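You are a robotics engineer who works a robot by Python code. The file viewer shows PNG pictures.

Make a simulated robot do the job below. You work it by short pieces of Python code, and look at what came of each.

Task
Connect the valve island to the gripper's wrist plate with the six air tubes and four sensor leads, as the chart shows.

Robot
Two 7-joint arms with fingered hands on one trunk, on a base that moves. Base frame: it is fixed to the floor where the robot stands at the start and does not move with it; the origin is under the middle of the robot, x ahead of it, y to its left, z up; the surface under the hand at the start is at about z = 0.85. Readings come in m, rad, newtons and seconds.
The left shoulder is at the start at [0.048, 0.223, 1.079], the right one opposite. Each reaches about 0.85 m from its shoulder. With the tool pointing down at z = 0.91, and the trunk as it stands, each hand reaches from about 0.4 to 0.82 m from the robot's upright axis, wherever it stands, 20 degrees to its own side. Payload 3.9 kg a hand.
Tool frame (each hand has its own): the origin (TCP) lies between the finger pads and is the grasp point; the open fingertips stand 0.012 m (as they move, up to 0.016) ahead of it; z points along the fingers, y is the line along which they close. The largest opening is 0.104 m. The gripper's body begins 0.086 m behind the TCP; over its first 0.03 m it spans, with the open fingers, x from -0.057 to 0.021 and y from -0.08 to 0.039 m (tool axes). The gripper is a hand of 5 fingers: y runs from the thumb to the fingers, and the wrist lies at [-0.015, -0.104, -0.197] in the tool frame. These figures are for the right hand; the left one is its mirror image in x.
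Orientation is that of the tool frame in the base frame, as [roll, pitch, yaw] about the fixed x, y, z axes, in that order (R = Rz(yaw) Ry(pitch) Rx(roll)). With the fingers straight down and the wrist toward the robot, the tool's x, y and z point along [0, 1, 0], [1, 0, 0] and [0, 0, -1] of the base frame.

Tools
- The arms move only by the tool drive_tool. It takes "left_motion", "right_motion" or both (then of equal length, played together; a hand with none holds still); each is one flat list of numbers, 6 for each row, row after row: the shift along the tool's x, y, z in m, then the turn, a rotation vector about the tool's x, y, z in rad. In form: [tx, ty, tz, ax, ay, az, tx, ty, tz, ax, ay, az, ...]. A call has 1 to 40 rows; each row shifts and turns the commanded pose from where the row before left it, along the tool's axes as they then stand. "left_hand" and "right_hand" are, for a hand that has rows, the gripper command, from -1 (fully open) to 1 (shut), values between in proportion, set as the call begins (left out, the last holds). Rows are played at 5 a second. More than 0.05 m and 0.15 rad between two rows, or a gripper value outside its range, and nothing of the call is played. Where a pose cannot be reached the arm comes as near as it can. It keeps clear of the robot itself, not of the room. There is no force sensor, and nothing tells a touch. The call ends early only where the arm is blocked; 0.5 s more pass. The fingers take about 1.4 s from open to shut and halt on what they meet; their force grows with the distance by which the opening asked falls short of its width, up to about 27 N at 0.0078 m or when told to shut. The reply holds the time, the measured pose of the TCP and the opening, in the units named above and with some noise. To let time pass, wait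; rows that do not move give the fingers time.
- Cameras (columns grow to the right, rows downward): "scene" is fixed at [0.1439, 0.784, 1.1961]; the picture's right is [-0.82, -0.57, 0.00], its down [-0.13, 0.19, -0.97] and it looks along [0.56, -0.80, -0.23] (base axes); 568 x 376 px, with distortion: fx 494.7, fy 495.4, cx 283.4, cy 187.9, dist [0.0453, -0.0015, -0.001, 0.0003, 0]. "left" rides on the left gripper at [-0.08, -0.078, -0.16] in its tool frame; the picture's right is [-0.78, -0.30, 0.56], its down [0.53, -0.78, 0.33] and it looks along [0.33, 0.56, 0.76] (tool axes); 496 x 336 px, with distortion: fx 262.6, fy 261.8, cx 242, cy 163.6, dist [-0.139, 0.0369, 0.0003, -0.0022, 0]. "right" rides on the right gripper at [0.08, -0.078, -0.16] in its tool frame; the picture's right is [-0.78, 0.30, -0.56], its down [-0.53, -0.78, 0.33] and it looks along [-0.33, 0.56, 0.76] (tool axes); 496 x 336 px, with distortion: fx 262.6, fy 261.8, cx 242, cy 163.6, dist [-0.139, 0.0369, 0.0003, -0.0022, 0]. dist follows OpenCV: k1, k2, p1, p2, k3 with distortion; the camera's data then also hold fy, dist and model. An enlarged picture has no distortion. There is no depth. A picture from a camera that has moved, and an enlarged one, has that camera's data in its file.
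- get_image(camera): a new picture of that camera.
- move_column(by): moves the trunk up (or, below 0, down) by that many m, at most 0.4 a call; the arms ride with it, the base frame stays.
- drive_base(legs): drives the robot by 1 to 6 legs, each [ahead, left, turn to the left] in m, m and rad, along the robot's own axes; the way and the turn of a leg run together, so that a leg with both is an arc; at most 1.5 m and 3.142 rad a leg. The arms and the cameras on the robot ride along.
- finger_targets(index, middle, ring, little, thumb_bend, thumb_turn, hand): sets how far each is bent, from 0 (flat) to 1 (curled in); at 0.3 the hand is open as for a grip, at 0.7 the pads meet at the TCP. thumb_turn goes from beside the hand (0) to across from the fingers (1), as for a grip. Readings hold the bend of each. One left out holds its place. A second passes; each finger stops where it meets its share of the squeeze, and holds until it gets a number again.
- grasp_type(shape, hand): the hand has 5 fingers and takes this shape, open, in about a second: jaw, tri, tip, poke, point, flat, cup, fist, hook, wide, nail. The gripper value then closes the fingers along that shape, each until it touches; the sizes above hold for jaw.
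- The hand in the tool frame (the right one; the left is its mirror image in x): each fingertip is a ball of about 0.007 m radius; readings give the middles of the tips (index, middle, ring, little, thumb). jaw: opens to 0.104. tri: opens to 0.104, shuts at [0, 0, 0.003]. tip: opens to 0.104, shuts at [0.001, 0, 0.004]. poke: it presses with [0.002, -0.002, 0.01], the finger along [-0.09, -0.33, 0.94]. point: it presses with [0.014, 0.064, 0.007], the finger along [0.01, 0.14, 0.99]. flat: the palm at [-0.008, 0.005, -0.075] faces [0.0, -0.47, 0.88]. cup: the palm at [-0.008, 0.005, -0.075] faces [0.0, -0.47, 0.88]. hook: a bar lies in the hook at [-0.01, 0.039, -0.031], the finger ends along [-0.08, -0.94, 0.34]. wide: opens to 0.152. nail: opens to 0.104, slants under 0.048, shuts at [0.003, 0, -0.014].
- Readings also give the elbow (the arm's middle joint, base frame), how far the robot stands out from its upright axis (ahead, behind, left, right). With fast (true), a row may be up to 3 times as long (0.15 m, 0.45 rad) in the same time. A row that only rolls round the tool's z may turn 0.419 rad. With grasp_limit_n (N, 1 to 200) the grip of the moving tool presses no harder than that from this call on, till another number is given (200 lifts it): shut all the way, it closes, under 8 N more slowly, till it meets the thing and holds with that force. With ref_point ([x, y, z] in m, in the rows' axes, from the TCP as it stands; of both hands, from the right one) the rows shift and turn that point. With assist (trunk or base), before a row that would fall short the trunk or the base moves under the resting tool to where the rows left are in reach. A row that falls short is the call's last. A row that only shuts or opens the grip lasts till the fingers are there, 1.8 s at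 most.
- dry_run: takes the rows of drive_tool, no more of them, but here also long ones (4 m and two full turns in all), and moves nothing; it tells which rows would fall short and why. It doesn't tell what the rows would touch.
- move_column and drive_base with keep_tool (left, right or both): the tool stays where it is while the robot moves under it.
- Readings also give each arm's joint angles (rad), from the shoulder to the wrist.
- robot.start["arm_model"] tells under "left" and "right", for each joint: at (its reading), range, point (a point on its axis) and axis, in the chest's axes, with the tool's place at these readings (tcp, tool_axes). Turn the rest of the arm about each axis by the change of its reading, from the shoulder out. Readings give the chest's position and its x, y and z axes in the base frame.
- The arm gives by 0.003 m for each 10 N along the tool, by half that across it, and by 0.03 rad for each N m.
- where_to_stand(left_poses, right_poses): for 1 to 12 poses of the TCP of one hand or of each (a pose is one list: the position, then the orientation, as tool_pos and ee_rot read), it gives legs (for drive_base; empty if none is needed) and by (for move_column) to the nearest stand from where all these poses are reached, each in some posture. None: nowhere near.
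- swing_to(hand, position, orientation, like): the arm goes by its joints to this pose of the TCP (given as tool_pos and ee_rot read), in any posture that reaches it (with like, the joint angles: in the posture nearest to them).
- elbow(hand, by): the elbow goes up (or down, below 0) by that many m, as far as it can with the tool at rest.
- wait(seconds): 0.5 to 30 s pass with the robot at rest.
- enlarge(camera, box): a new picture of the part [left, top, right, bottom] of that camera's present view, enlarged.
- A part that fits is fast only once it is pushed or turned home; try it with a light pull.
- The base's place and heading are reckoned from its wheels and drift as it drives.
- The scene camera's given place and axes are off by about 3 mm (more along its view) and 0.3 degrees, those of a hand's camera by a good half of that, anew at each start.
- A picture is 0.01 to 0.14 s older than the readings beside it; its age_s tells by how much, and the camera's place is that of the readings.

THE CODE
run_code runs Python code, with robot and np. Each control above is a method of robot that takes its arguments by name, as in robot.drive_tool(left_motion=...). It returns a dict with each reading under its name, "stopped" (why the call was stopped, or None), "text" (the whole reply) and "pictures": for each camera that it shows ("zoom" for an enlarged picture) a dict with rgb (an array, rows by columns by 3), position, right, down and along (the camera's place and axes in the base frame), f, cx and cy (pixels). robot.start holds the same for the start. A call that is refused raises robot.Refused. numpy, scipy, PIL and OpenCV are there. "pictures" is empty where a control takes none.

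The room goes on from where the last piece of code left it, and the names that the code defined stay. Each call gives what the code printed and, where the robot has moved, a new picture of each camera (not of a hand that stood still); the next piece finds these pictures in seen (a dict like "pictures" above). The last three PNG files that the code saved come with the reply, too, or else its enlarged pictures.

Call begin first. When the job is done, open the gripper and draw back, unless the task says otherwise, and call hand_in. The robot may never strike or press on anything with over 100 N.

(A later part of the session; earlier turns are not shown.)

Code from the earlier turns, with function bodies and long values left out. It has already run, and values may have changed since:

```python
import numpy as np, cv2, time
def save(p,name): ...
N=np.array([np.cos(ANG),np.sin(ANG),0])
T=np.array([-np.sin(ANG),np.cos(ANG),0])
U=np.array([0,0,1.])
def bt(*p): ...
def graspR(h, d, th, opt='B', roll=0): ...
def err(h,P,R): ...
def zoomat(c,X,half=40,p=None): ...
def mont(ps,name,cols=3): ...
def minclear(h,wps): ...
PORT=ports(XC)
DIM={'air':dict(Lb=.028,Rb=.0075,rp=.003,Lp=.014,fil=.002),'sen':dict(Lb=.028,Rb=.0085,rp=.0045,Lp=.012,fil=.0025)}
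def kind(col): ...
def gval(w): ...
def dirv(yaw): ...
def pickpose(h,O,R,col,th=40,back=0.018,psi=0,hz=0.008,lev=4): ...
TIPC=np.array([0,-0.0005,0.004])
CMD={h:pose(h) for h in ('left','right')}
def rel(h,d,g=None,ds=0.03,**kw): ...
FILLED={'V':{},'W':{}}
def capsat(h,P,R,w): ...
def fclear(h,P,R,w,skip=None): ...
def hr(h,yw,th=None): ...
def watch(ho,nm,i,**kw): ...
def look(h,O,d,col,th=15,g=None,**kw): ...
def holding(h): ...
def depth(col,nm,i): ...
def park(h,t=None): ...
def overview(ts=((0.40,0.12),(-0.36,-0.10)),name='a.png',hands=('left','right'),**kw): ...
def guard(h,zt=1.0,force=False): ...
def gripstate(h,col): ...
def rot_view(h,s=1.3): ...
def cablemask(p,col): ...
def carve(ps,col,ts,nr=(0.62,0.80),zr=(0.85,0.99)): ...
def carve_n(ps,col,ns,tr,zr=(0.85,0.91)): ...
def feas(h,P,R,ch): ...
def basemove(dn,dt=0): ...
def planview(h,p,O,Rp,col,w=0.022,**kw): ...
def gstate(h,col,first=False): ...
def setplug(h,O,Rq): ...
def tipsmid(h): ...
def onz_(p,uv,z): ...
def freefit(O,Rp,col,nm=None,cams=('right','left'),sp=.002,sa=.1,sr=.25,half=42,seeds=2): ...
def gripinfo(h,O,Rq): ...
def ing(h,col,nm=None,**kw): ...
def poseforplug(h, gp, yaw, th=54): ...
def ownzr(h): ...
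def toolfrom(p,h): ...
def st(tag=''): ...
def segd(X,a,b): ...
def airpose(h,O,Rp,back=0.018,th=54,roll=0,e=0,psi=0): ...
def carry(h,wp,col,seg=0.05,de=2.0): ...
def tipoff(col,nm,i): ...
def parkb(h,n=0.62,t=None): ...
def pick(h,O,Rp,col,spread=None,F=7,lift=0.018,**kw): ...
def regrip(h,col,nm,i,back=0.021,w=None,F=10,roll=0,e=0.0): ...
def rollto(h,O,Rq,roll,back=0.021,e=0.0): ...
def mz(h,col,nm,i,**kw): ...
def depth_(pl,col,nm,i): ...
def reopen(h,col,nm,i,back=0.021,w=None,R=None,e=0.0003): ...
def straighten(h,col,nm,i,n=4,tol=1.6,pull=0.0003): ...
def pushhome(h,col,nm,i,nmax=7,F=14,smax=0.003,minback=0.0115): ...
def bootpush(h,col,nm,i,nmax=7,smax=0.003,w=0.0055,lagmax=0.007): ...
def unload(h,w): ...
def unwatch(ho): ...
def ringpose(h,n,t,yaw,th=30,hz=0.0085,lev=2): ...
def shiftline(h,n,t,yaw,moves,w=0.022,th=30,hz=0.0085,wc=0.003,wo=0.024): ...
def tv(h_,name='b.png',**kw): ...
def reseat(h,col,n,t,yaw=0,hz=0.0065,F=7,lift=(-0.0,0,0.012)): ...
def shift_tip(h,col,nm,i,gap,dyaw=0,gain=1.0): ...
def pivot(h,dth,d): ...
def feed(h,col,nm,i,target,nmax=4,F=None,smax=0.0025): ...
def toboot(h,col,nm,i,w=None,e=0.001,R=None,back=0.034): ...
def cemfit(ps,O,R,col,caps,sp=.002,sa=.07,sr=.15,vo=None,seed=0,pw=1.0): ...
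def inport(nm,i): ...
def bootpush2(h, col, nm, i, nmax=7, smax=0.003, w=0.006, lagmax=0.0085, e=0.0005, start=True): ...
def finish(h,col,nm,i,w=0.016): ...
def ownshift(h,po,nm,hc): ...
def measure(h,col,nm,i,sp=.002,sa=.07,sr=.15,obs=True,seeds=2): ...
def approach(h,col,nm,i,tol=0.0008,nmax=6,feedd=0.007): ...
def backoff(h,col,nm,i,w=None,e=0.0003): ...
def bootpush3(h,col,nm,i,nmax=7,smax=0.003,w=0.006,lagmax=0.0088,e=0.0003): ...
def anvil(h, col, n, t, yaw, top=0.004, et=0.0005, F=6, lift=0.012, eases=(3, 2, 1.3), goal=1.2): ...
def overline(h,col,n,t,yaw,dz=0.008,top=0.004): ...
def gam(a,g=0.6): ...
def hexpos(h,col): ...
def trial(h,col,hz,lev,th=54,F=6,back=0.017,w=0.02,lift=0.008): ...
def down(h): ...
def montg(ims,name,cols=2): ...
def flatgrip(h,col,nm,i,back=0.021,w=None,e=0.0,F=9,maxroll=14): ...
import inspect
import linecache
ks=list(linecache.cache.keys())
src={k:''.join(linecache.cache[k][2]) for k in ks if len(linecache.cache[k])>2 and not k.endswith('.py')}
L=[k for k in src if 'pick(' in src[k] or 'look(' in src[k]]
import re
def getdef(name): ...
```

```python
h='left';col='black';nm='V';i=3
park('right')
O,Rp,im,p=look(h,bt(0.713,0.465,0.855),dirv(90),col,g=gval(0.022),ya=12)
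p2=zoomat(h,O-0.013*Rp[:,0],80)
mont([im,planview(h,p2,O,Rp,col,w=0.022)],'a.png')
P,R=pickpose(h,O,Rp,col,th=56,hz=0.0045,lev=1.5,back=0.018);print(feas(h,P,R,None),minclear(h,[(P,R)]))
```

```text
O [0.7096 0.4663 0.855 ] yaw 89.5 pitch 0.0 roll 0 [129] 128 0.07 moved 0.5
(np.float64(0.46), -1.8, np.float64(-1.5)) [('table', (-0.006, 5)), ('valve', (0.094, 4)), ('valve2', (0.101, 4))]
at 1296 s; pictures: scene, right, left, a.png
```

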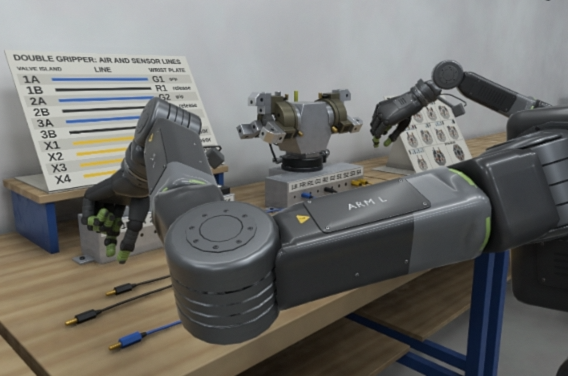

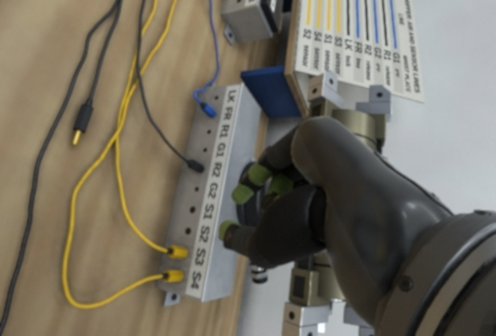

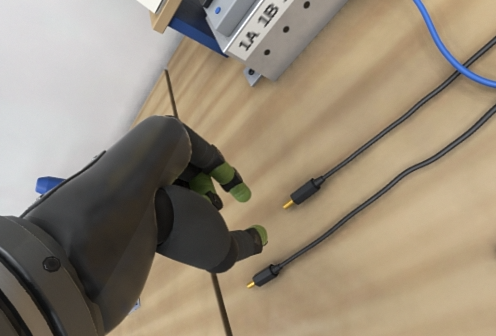

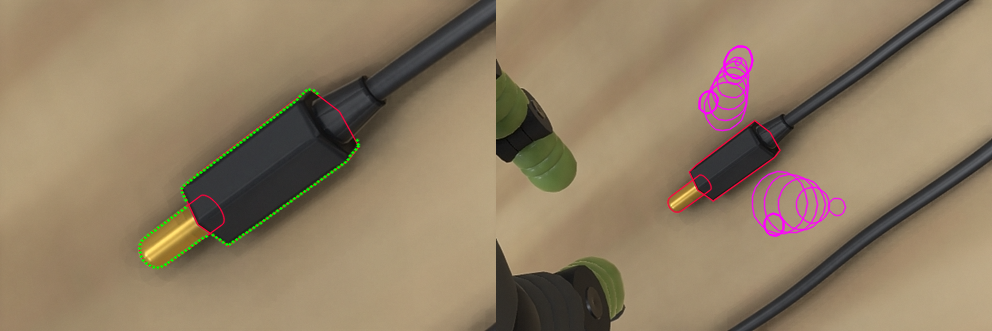

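```python
pick(h,O,Rp,col,w=0.022,back=0.018,hz=0.0045,lev=1.5,th=56,lift=0.012,F=6)
save(gam(rot_view(h),0.8),'b.png')
```

```text
clear [('V4b', (91.7, 17)), ('valve', (91.8, 3))] cam [0.6308 0.2701 0.8768]
left at [0.7106 0.4448 0.8577] err mm [-0.8  0.3 -2. ] deg [-0.3  0.1 -0.1] w 0.0191
[0.727  0.448  0.8562] [0.6924 0.4486 0.8579] [1.237, 0.894, -1.253, 1.751, 0.15, -1.621, 0.433]
open: e 0.8 flat 28 pitch -2 yaw 1
closed: e 1.2 flat 27 pitch -3 yaw -1
hold 0.0242
lifted: e 2.4 flat -28 pitch -3 yaw -0
at 1303 s; pictures: scene, left, a.png, b.png
```

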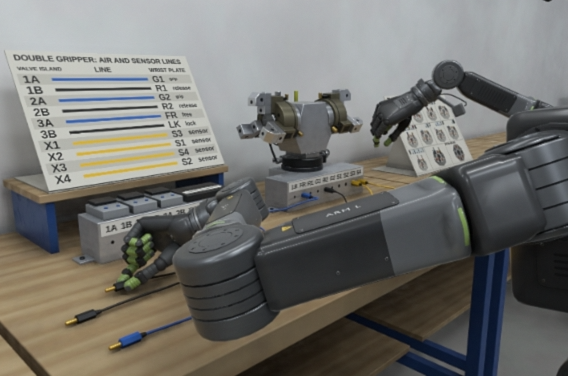

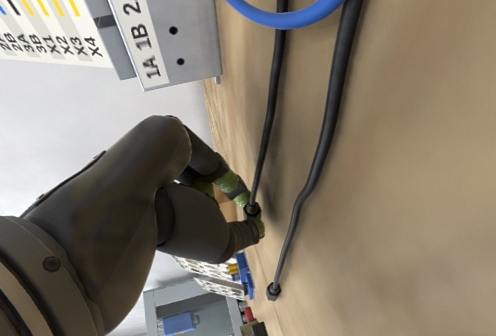

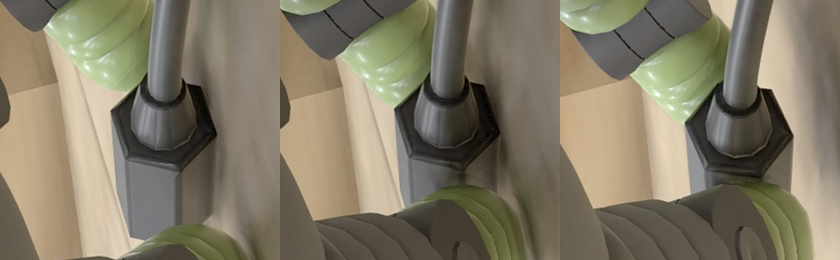

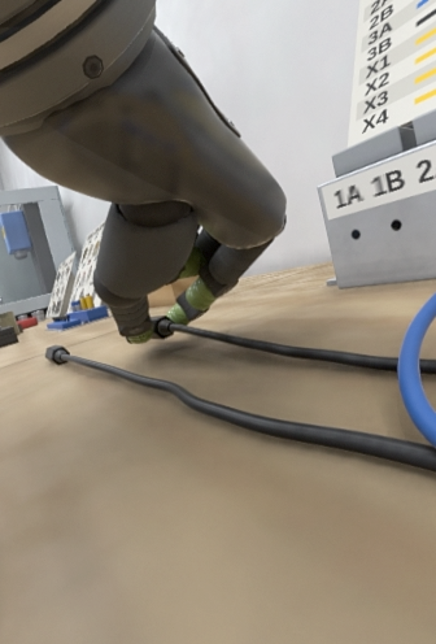

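```python
carry(h,[(bt(0.745,0.425,0.876),hr(h,60)),(bt(0.772,0.375,0.878),hr(h,28)),(bt(0.785,0.33,0.882),hr(h,6))],col,seg=0.04,de=2.0)
save(gam(rot_view(h),0.8),'b.png')
```

```text
[0.722 0.438 0.871] e 2.6 flat -27 pitch -3 yaw -1 q6 -1.463
[0.733 0.432 0.873] e 2.6 flat -27 pitch -3 yaw -0 q6 -1.272
[0.745 0.425 0.876] e 2.5 flat -27 pitch -2 yaw -1 q6 -1.068
[0.754 0.408 0.876] e 2.5 flat -28 pitch -2 yaw -1 q6 -0.869
[0.763 0.392 0.877] e 2.6 flat -26 pitch -3 yaw -1 q6 -0.658
[0.772 0.375 0.878] e 2.6 flat -27 pitch -3 yaw -0 q6 -0.553
[0.779 0.353 0.88 ] e 2.6 flat -27 pitch -3 yaw 1 q6 -0.456
[0.785 0.33  0.882] e 2.7 flat -28 pitch -3 yaw 1 q6 -0.529
at 1313 s; pictures: scene, left, c.png, b.png
```

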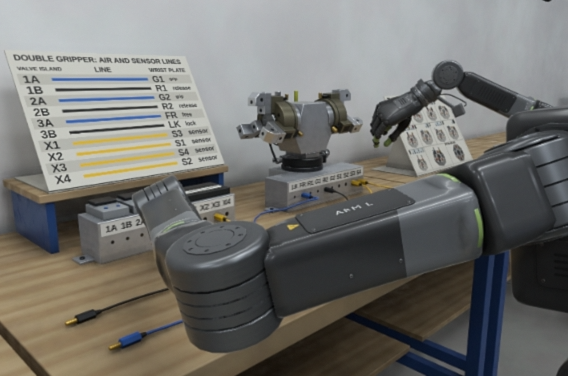

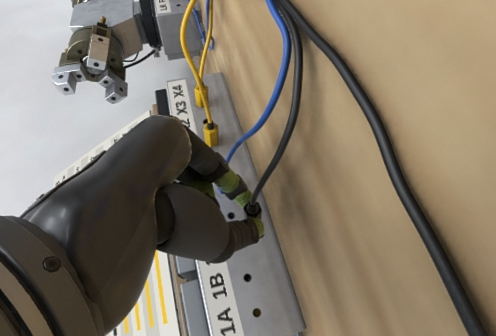

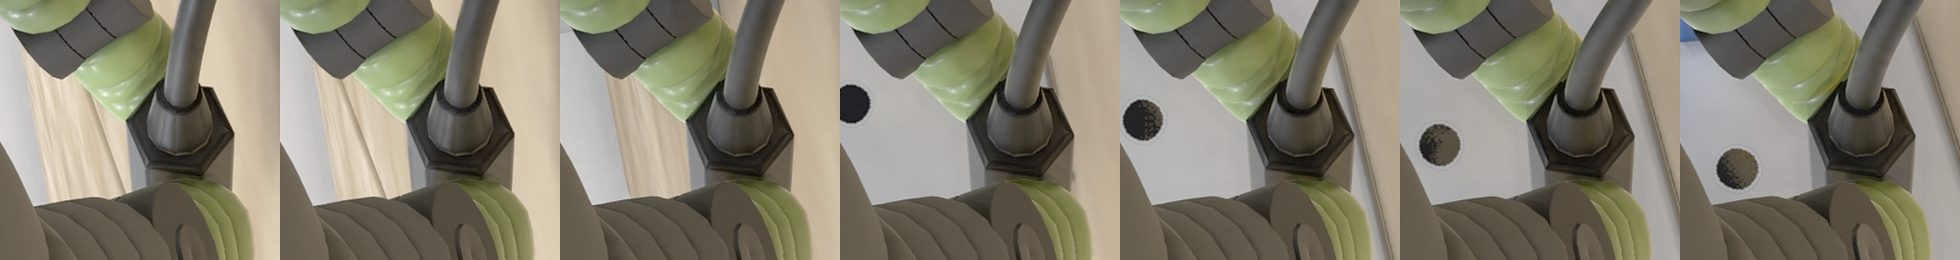

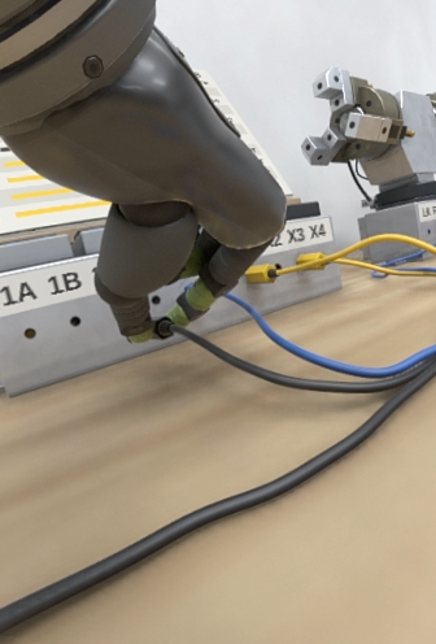

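```python
carry(h,[(bt(0.793,0.312,0.8915),hr(h,0))],col,seg=0.05)
watch('right',nm,i)
O,Rq,ims=measure(h,col,nm,i);gripinfo(h,O,Rq);montg(ims,'b.png');print(fclear(h,*CMD[h],0.008))
```

```text
[0.793 0.312 0.892] e 2.7 flat 29 pitch -2 yaw 2 q6 -0.644
own holes [-1.  -1.4][1, 2] | obs holes [0.2 0.6] [0, 1, 2, 3]
O [0.8138 0.3144 0.8842] yaw -1.8 pitch -2.6 roll -7 tip-hole mm [-17.1   1.6  -3.3] good [124, 130] [132, 131] [ 0. -0.  0.  0.] score [110, 109] spread 0.1
tips in plug [-19.9 -12.7   2.8] [-19.2   9.6   4.2] w 0.0011
grip: e 3.4 mm, off-flats -20 deg, back 16.9/16.2, sep 22.3
[('V4b', (6.8, 8)), ('V4', (17.4, 8))]
at 1321 s; pictures: scene, right, left, c.png, b.png
```

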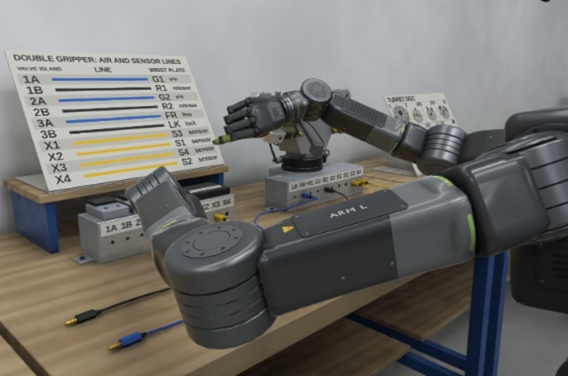

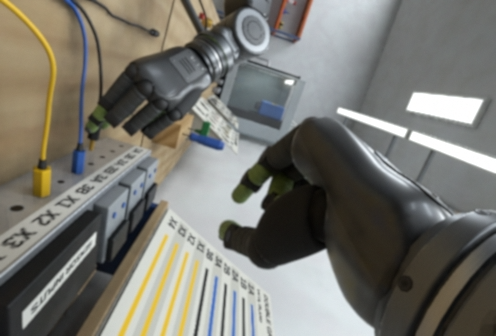

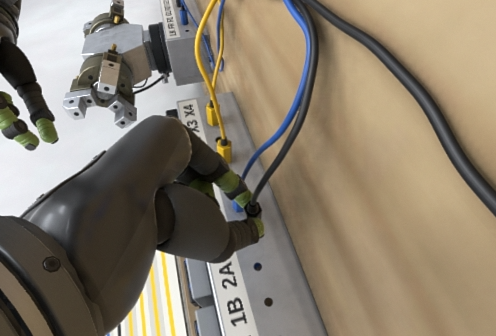

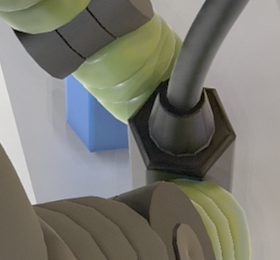

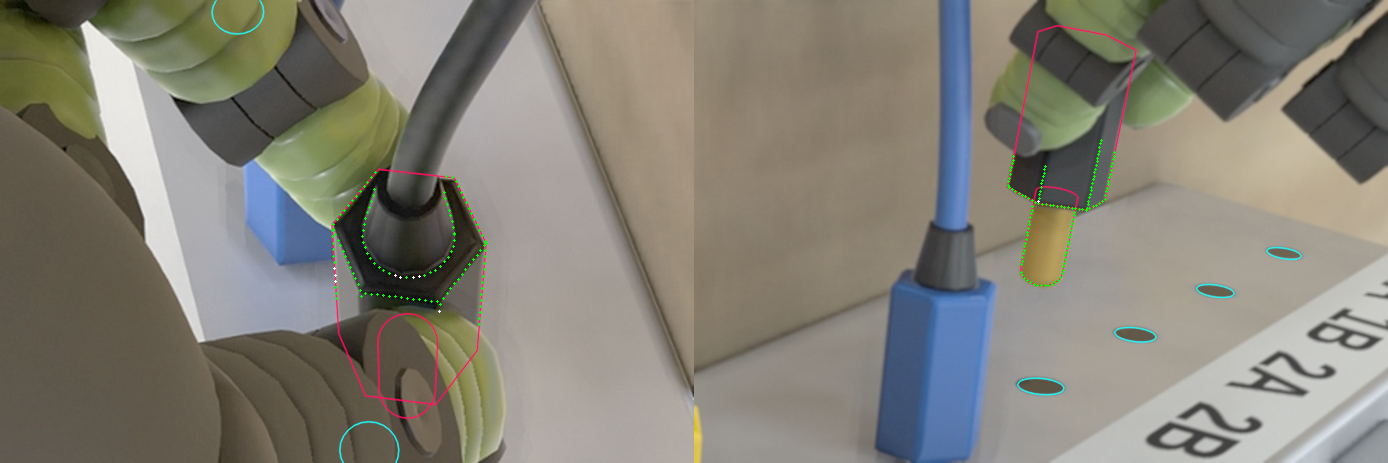

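```python
ims=approach(h,col,nm,i,tol=0.0006,feedd=0.009)
if depth(col,nm,i)>0.004:
    inport(nm,i);ims=ims[2:]+feed(h,col,nm,i,0.0105,nmax=3)
montg(ims,'a.png')
```

```text
yaw -1.8 pitch -2.6 roll -7 tip-hole mm [-17.1   1.6  -3.3] good [124, 129] [132, 130] [ 0. -0.  0. -0.] score [109] | [-20.  -12.7   2.8] [-19.3   9.6   4.3] w 0.0011 
yaw 2.3 pitch -0.5 roll -10 tip-hole mm [-3.   1.6 -0.6] good [115, 117] [117, 118] [-0.1  0.  -0.1 -0.1] score [99] | [-21.  -13.4   1.8] [-20.4   9.3   2.5] w 0.0011 
yaw 2.2 pitch -0.6 roll -10 tip-hole mm [-2.3  0.8 -0.3] good [110, 118] [113, 119] [-0.1  0.1 -0.2 -0.2] score [97] | [-19.8 -13.8   1.6] [-19.2   8.9   2.3] w 0.001 
yaw 1.4 pitch -0.3 roll -9 tip-hole mm [-1.2 -0.8  0.4] good [113, 111] [118, 112] [-0.1  0.1 -0.1 -0.1] score [95] | [-20.3 -13.2   1.3] [-20.    9.6   2. ] w 0.001 
yaw 1.5 pitch -0.4 roll -9 tip-hole mm [-2.4  0.3 -0.1] good [98, 120] [102, 121] [-0.1  0.1 -0.2 -0.2] score [92] | [-19.3 -14.3   3. ] [-19.    8.4   3.6] w 0.001 
yaw 3.1 pitch -2.3 roll -10 tip-hole mm [ 5.2  0.8 -0.1] good [101, 90] [110, 93] [-0.1  0.1 -0.1 -0.2] score [83] | [-18.8 -12.7   1.9] [-17.9  10.    2.5] w 0.0017 
depth 5.2
yaw 1.1 pitch -0.6 roll -7 tip-hole mm [ 8.   0.1 -0.1] good [119, 75] [131, 77] [-0.1  0.2  0.1 -0.4] score [83] | [-17.4 -13.5   2.6] [-17.8   8.8   4.4] w 0.0038 
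>> depth 8.0 lag 1.5 hold 22.4 e 4.3 back 17.1
yaw 0.5 pitch -0.2 roll -6 tip-hole mm [ 9.   0.1 -0. ] good [120, 67] [130, 72] [-0.1  0.2 -0.  -0.3] score [82] | [-17.5 -12.3   2.5] [-18.2  10.1   4.3] w 0.0038 
>> depth 9.0 lag 1.1 hold 22.4 e 3.2 back 15.1
yaw -0.3 pitch 1.3 roll -6 tip-hole mm [10.  -0.   0.2] good [119, 62] [128, 66] [ 0.   0.2 -0.  -0.4] score [78] | [-16.9 -13.8   2.1] [-17.8   8.6   3.9] w 0.0039 
>> depth 10.0 lag 2.8 hold 22.4 e 4.1 back 15.3
at 1328 s; pictures: scene, left, a.png
```

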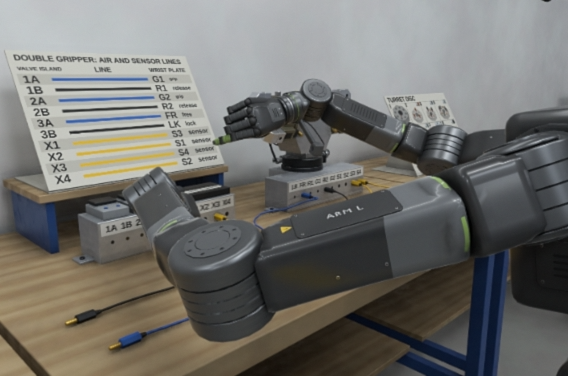

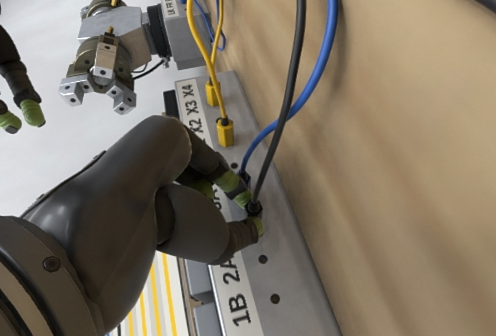

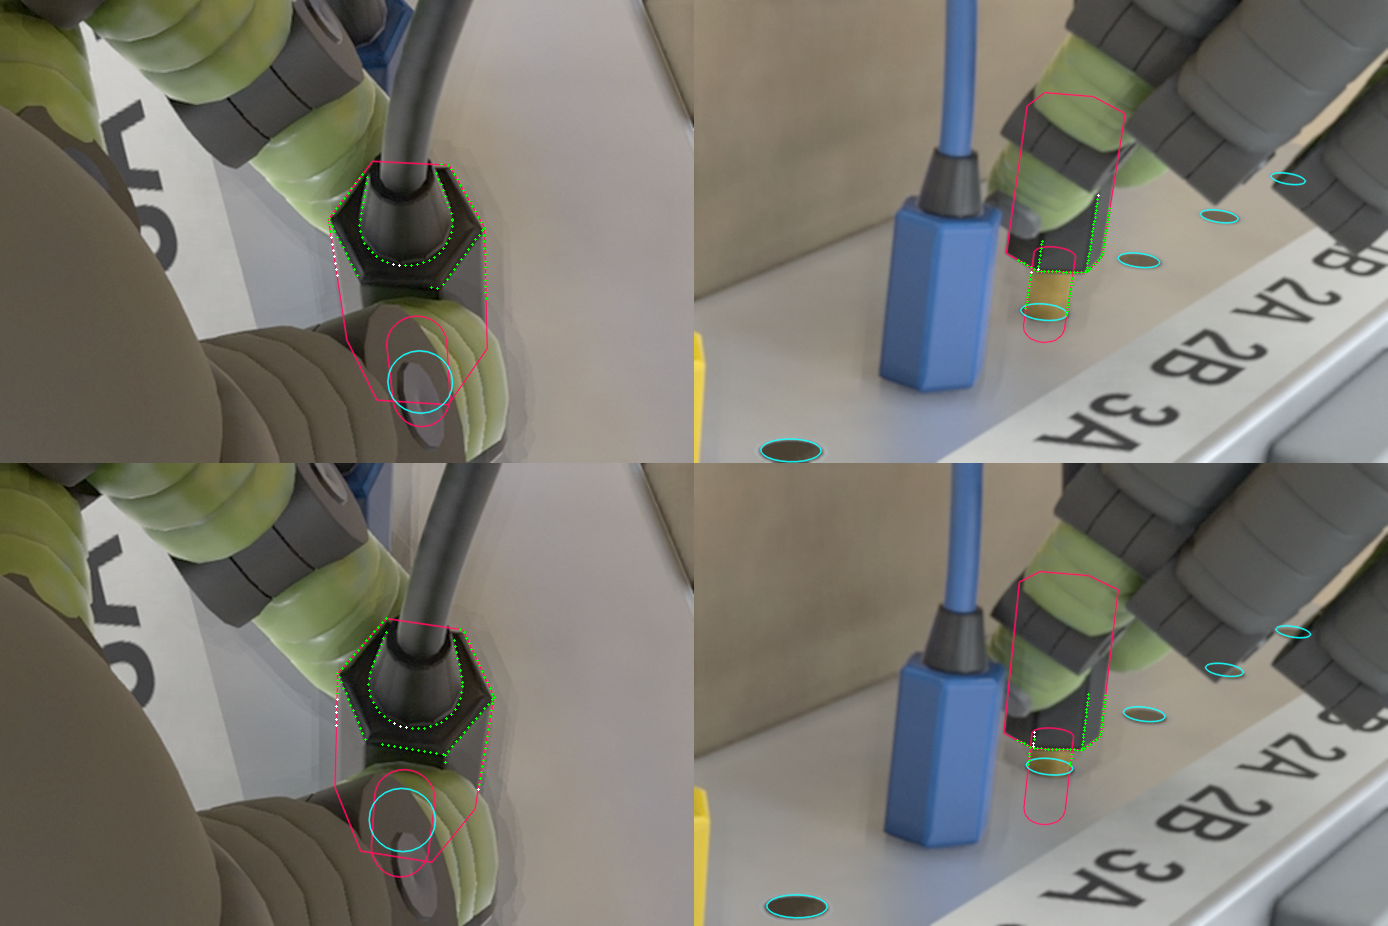

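```python
rel(h,(-0.0015,0,0),ds=0.002,k=0,quiet=True)
ims=flatgrip(h,col,nm,i,maxroll=18);montg(ims,'a.png')
```

```text
yaw -0.5 pitch 2.0 roll -5 tip-hole mm [ 9.8 -0.1  0.3] good [140, 45] [164, 49] [ 0.4  0.1 -0.2 -0.2] score [82] | [-14.9 -16.9   4.4] [-17.   16.6   3.8] w 0.0163 
plug off flats 25, hand roll 18 [('valve', (0.013, 0)), ('valve2', (0.019, 0))]
yaw -1.0 pitch 1.3 roll -7 tip-hole mm [ 9.7 -0.1  0.2] good [113, 76] [127, 81] [ 0.6  0.3 -0.2 -0.1] score [75] | [-22.7 -13.8  -6.1] [-24.3  16.9   4.6] w 0.016 
  to go [ 2.1 -1.1  1.2]
yaw -0.9 pitch 1.1 roll -6 tip-hole mm [ 9.4 -0.1  0.1] good [121, 82] [139, 88] [ 0.5  0.1 -0.1  0.1] score [80] | [-22.8 -13.4  -5.3] [-23.9  16.8   6.3] w 0.0142 
  to go [ 1.9 -0.9 -0.4]
yaw -1.9 pitch 1.5 roll -7 tip-hole mm [ 9.8 -0.3  0.2] good [61, 70] [61, 72] [ 0.3  0.3 -0.1 -0.1] score [58] | [-20.2 -10.3  -4.2] [-22.5   9.2   3.7] w 0.0037 
grip: e -0.5 mm, off-flats -1 deg, back 19.4/21.8, sep 21.2
at 1334 s; pictures: scene, left, a.png
```

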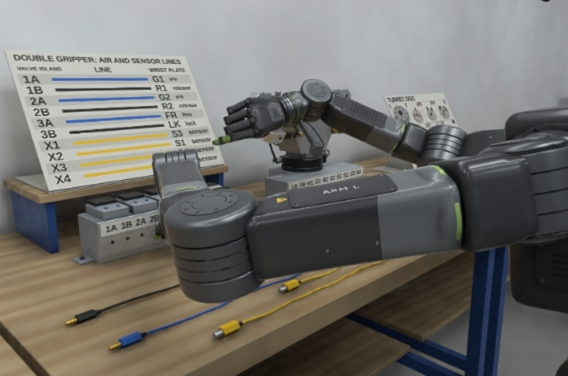

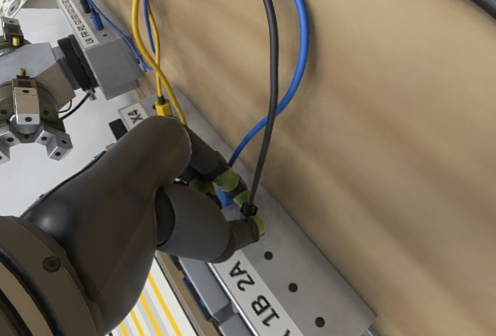

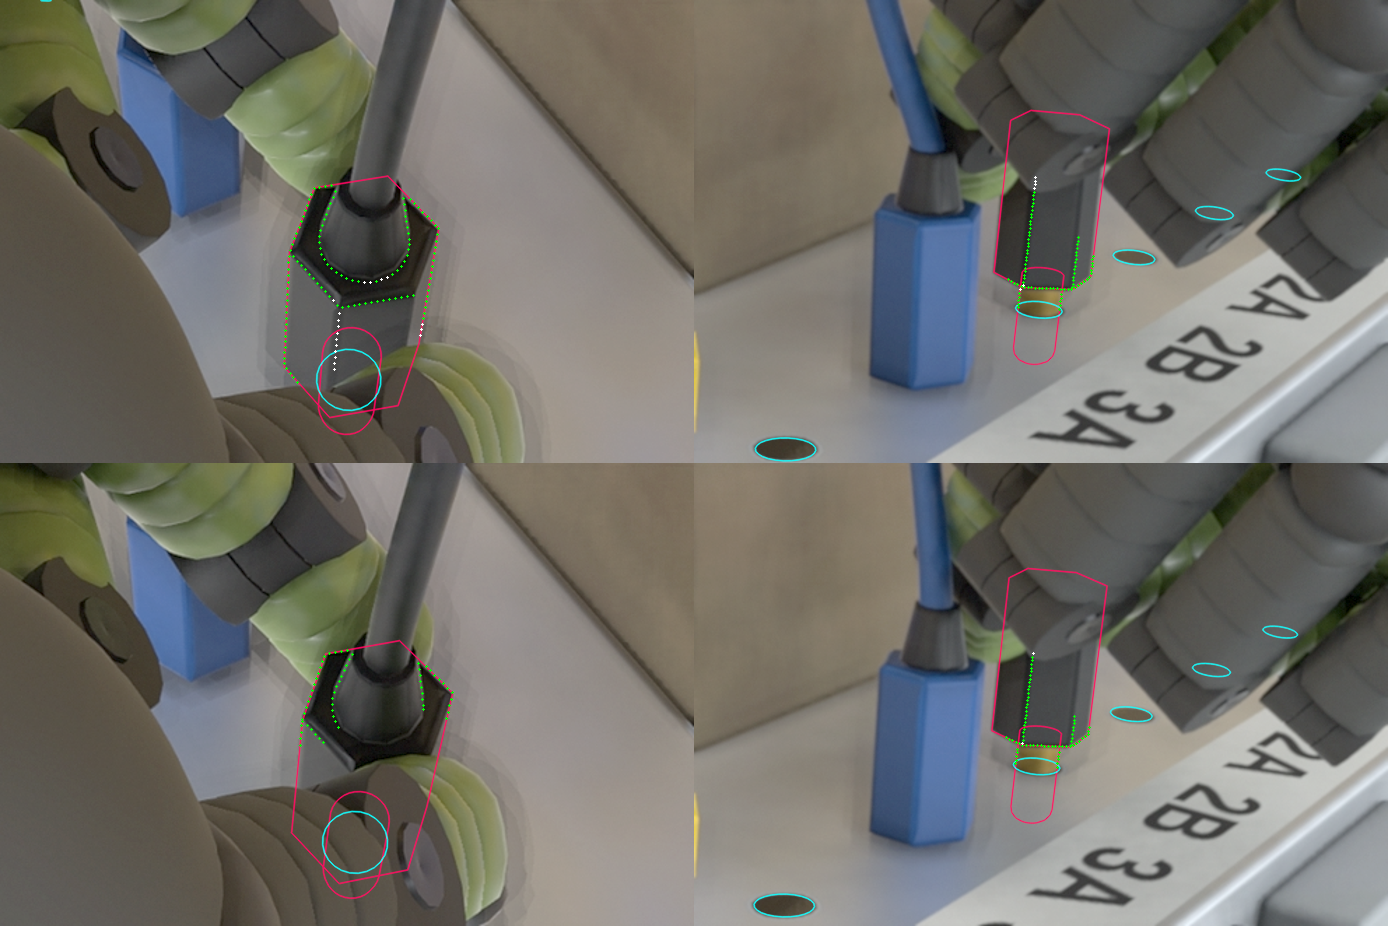

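```python
ims=straighten(h,col,nm,i)
im2=pushhome(h,col,nm,i,F=16)
montg(ims+im2,'a.png',2)
```

```text
yaw -2.1 pitch 1.2 roll -7 tip-hole mm [ 9.9 -0.3  0.2] good [59, 71] [59, 73] [ 0.1  0.3 -0.1 -0.2] score [58] | [-20.6 -10.4  -3.9] [-23.1   9.1   4.1] w 0.003 
yaw -0.9 pitch -0.6 roll -8 tip-hole mm [ 9.9 -0.1 -0.1] good [63, 61] [63, 63] [-0.1  0.1  0.1 -0.1] score [57] | [-21.  -10.2  -3.9] [-23.3   9.3   4. ] w 0.003 
yaw -0.9 pitch -0.8 roll -8 tip-hole mm [ 9.9 -0.1 -0.1] good [62, 61] [63, 63] [-0.   0.1  0.  -0.1] score [58] | [-21.  -10.1  -4. ] [-23.3   9.4   3.9] w 0.003 
yaw -0.7 pitch 0.6 roll -7 tip-hole mm [10.  -0.1  0.1] good [68, 65] [68, 69] [ 0.1  0.1 -0.2 -0.3] score [59] | [-21.  -10.3  -5.9] [-22.1   9.3   2.6] w 0.0029 
>> remaining 5.7 lag 2.8 hold 21.3 e 0.7 back 20.7
yaw -0.8 pitch 1.7 roll -7 tip-hole mm [10.1 -0.1  0.2] good [62, 54] [62, 56] [ 0.1  0.2 -0.1 -0.1] score [53, 53] | [-20.1 -10.9  -4.1] [-22.1   8.1   3.4] w 0.0028 
>> remaining 5.6 lag 3.7 hold 20.6 e -0.5 back 19.3
left at [0.8204 0.3072 0.8901] err mm [6.2 1.3 0.6] deg [ 0.  -0.4 -0.2] w 0.0028
yaw -0.3 pitch 1.2 roll -9 tip-hole mm [10.9 -0.1  0.2] good [58, 50] [58, 51] [ 0.1  0.1 -0.  -0. ] score [51, 50] | [-20.  -11.3  -3.9] [-21.7   8.2   3. ] w 0.0028 
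>> remaining 4.8 lag 6.2 hold 20.7 e 0.3 back 19.4
left at [0.8244 0.3068 0.8915] err mm [ 5.2  1.8 -0.3] deg [ 0.2 -0.4 -0. ] w 0.0028
yaw -0.9 pitch 0.4 roll -12 tip-hole mm [15.2 -0.2  0.1] good [53, 43] [53, 44] [ 0.1  0.1 -0.1 -0. ] score [44, 44] | [-19.5 -11.   -4.1] [-21.4   8.4   2.7] w 0.0028 
>> remaining 0.5 lag 5.2 hold 20.7 e 1.3 back 19.7
SLIP?
at 1338 s; pictures: scene, left, a.png
```

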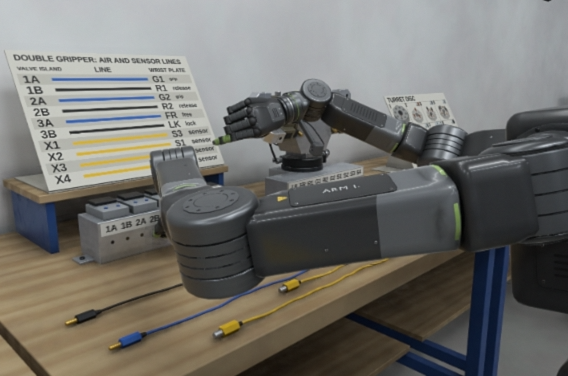

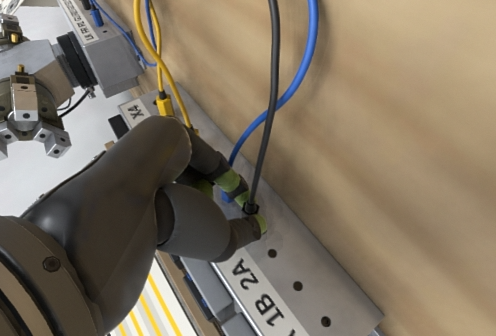

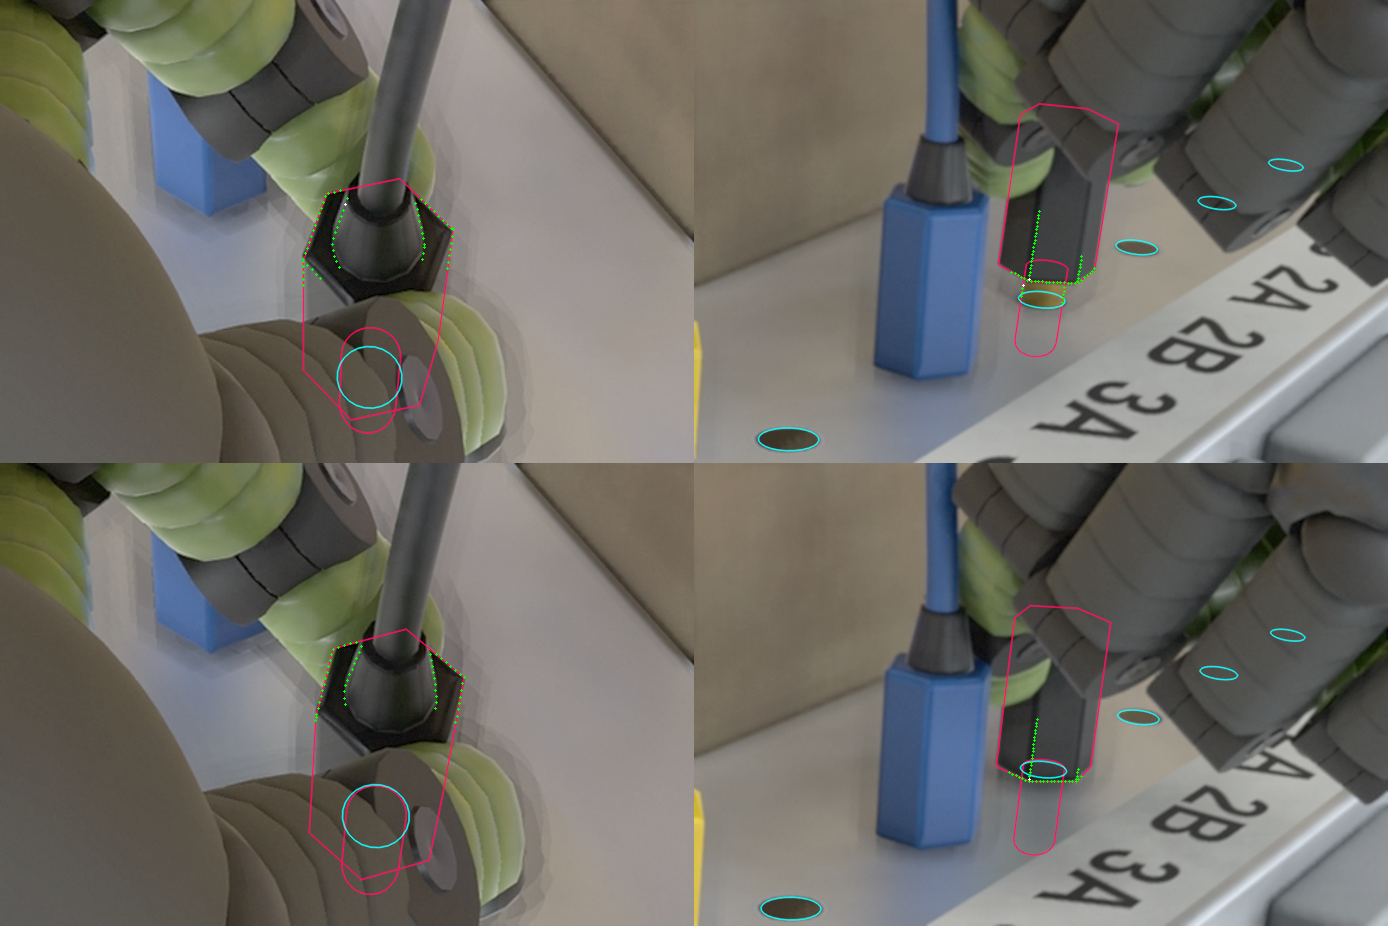

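```python
rel(h,(0.0018,0,0),ds=0.002,k=0,quiet=True);mz(h,col,nm,i);print(err(h,*CMD[h])[0]*1000)
ims=finish(h,col,nm,i,w=0.016)
montg(ims,'a.png',2);print(FILLED)
unwatch('right');park('left');ps=overview(name='b.png')
```

```text
left at [0.8259 0.308  0.8912] err mm [ 5.5  0.6 -0. ] deg [ 0.  -0.5 -0. ] w 0.0028
yaw -0.3 pitch 0.9 roll -13 tip-hole mm [15.7 -0.1  0.2] good [71, 41] [71, 42] [ 0.   0.1 -0.1 -0.1] score [51, 51] | [-19.7 -11.1  -2.4] [-21.5   8.    4.8] w 0.0028 
[ 5.4584  0.6454 -0.0031]
left (array([-0.2, -1.6]), [2])
right (array([0.4, 1.8]), [0, 1, 2, 5])
V 3 O [0.8464 0.3126 0.8868] yaw -1.0 pitch -1.2 roll -9 front-face mm [-0.1  0.3  0. ] [147, 214] [188, 236] [ 0. -0.  0. -0.]
{'V': {6: 'yellow', 4: 'blue', 8: 'yellow', 3: 'black'}, 'W': {1: 'blue', 9: 'yellow', 8: 'yellow', 4: 'black'}}
at 1367 s; pictures: scene, right, left, a.png, b.png
```

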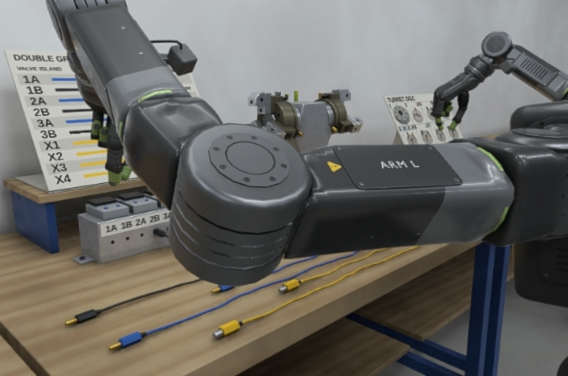

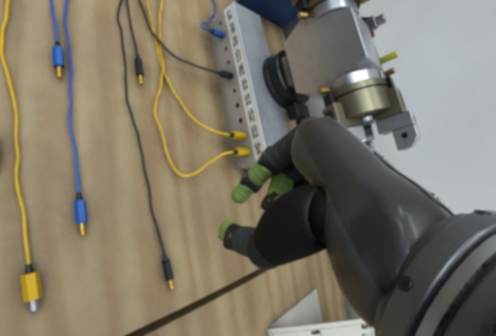

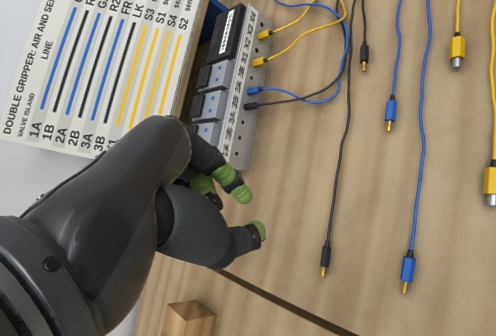

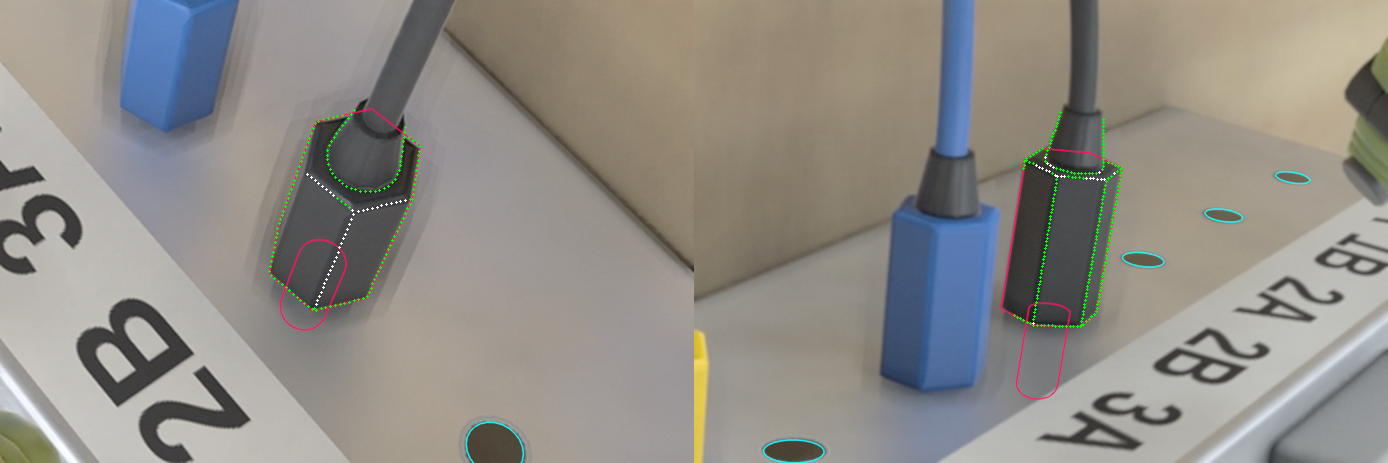

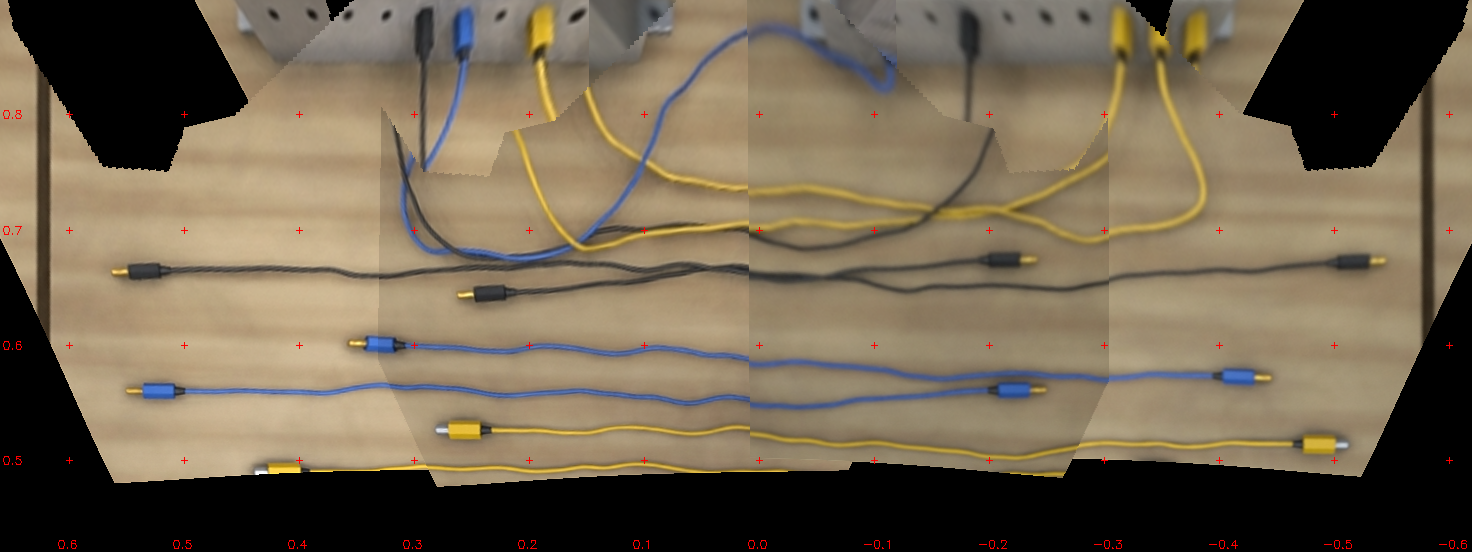

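```python
print(getdef('capsat'));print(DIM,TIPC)
def nbclear(h,nm,i,dep,back,w,roll=0,e=0.0,th=54,yaw=0,col='black'):
    Lp=DIM[kind(col)]['Lp'];O=PORT[nm][i]-N*(Lp-dep);R=graspR(h,dirv(yaw),th,roll=roll);P=O-N*back+U*e-R@TIPC
    X,r,k=capsat(h,P,R,w);out=[]
    for j in (i-1,i+1):
        c=PORT[nm][i]-T*0.03*(j-i);Y=X-c;a=-(Y@N);rad=np.linalg.norm(Y+np.outer(a,N),axis=1)
        d=np.hypot(np.maximum(a-0.026,0),np.maximum(rad-0.007,0))-r;db=np.hypot(np.maximum(a-0.037,0),np.maximum(rad-0.004,0))-r;dt=np.hypot(np.maximum(a-0.06,0),np.maximum(rad-0.002,0))-r
        out.append('%s body %.1f boot %.1f tube %.1f'%('L' if j<i else 'R',d.min()*1000,db.min()*1000,dt.min()*1000))
    return out
for dep,back,w,e in ((0.010,0.017,0.008,0.003),(0.010,0.021,0.018,0),(0.0157,0.020,0.007,0),(0.0157,0.020,0.016,0)):
    for roll in (-14,0,14):
        print(dep,back,w,roll,nbclear('left','V',5,dep,back,w,roll,e))
```

```text
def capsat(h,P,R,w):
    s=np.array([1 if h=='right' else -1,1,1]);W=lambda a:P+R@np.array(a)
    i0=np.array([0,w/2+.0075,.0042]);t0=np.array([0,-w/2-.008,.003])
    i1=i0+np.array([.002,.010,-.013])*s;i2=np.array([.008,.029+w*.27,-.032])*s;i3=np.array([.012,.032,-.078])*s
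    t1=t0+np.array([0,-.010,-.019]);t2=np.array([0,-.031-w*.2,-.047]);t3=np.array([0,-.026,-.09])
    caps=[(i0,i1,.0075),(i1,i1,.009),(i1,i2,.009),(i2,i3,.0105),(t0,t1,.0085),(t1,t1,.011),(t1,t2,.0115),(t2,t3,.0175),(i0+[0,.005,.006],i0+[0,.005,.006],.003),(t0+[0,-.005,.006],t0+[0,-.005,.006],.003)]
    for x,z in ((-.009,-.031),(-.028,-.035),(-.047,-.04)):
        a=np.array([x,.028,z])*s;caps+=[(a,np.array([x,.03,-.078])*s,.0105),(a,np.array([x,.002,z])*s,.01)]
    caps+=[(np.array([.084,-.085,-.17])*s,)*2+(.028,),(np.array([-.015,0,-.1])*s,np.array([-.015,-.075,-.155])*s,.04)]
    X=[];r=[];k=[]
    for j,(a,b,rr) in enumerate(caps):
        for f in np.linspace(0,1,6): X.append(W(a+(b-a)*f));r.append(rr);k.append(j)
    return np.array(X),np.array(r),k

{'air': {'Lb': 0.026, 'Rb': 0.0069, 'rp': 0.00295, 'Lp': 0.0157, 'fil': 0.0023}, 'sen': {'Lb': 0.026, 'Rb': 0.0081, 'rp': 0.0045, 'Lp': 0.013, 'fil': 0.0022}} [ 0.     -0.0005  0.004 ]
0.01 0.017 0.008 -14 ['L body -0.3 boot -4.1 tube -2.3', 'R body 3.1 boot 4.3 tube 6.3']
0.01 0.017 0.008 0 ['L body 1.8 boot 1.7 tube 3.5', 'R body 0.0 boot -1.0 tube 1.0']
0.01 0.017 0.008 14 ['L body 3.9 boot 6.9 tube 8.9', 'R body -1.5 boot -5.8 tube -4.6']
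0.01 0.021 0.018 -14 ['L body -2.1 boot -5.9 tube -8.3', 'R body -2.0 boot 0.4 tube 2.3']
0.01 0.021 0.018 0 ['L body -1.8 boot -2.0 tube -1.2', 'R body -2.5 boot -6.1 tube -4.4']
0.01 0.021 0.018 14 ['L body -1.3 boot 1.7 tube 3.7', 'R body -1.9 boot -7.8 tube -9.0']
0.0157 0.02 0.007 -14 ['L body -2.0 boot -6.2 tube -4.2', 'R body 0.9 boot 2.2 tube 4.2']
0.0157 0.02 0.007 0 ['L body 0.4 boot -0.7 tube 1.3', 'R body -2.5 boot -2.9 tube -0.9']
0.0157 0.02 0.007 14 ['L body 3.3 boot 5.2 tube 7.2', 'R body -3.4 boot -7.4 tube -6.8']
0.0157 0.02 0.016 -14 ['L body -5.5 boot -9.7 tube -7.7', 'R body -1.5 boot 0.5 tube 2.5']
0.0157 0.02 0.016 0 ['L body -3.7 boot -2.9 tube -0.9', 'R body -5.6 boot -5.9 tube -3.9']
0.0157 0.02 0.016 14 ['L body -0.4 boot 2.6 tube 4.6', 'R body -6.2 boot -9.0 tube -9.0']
at 1367 s; pictures: none, as the robot has not moved
```

```python
h='right';col='black';nm='W';i=2
park('left')
O,Rp,im,p=look(h,bt(0.675,-0.226,0.855),dirv(-90),col,g=gval(0.022),ya=12)
p2=zoomat(h,O-0.013*Rp[:,0],80)
mont([im,planview(h,p2,O,Rp,col,w=0.021,th=56,hz=0.0045,lev=1.5)],'a.png')
P,R=pickpose(h,O,Rp,col,th=56,hz=0.0045,lev=1.5,back=0.018);print(feas(h,P,R,None),minclear(h,[(P,R)]))
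```

```text
O [ 0.6757 -0.2257  0.855 ] yaw -89.2 pitch 0.0 roll 0 [125] 123 0.02 moved 0.4
(np.float64(0.27), -2.3, np.float64(-1.7)) [('table', (-0.006, 5)), ('plate', (0.129, 2)), ('fix2', (0.148, 4))]
at 1376 s; pictures: scene, right, left, a.png
```

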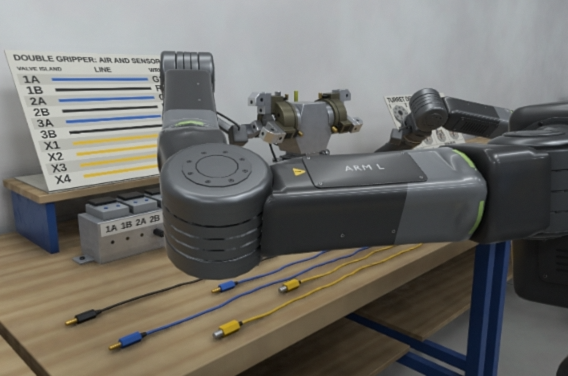

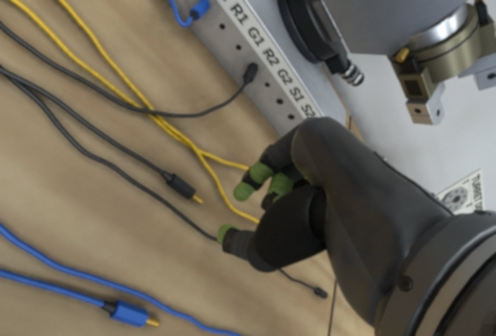

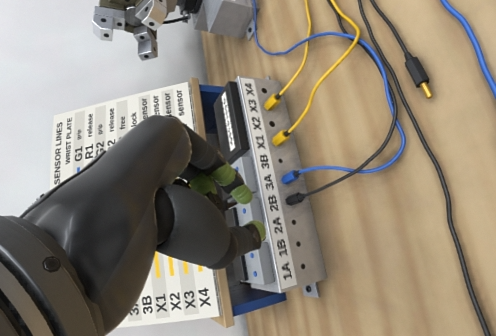

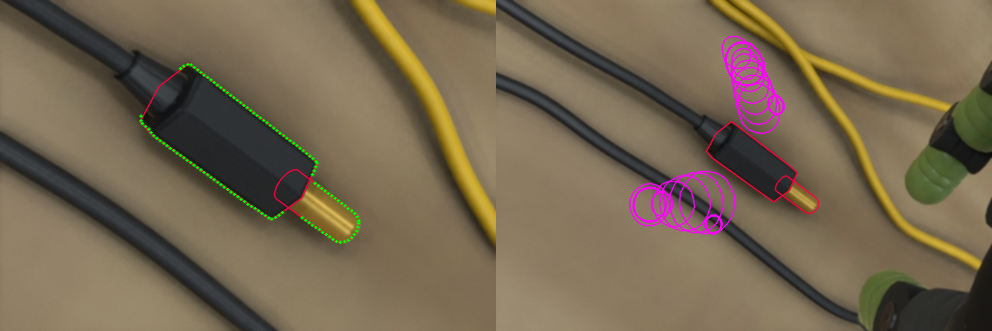

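```python
for f in ['shiftline','ringpose','rakepose']: print(getdef(f))
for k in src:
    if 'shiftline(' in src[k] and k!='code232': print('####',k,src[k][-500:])
save(tv(h,t0=-0.45,t1=0.05,n0=0.54,n1=0.80,s=2400),'a.png')
```

```text
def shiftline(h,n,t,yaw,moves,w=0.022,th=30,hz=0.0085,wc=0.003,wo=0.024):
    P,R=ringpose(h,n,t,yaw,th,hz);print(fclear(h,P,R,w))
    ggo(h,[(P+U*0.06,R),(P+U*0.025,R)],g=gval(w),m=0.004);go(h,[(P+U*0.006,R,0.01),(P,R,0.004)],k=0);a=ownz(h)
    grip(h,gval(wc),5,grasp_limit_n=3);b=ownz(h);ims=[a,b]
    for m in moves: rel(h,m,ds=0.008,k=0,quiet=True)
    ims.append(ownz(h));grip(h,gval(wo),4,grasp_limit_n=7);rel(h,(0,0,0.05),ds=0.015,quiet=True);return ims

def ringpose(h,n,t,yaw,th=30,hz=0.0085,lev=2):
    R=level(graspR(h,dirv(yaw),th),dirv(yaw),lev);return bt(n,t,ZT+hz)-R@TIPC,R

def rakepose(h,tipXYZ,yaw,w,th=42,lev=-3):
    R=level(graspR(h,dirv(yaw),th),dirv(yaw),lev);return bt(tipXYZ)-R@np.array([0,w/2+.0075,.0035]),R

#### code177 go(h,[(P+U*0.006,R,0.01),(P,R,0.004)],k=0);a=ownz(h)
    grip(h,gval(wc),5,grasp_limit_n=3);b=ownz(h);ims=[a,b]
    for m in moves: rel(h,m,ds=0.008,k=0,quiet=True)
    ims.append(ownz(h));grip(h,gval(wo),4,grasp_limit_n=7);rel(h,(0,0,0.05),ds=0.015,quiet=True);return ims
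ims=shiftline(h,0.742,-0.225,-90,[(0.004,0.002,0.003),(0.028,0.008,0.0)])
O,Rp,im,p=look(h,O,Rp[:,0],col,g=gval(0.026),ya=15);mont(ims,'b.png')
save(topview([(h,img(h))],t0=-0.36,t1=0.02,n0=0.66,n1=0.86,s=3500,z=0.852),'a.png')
at 1376 s; pictures: a.png
```

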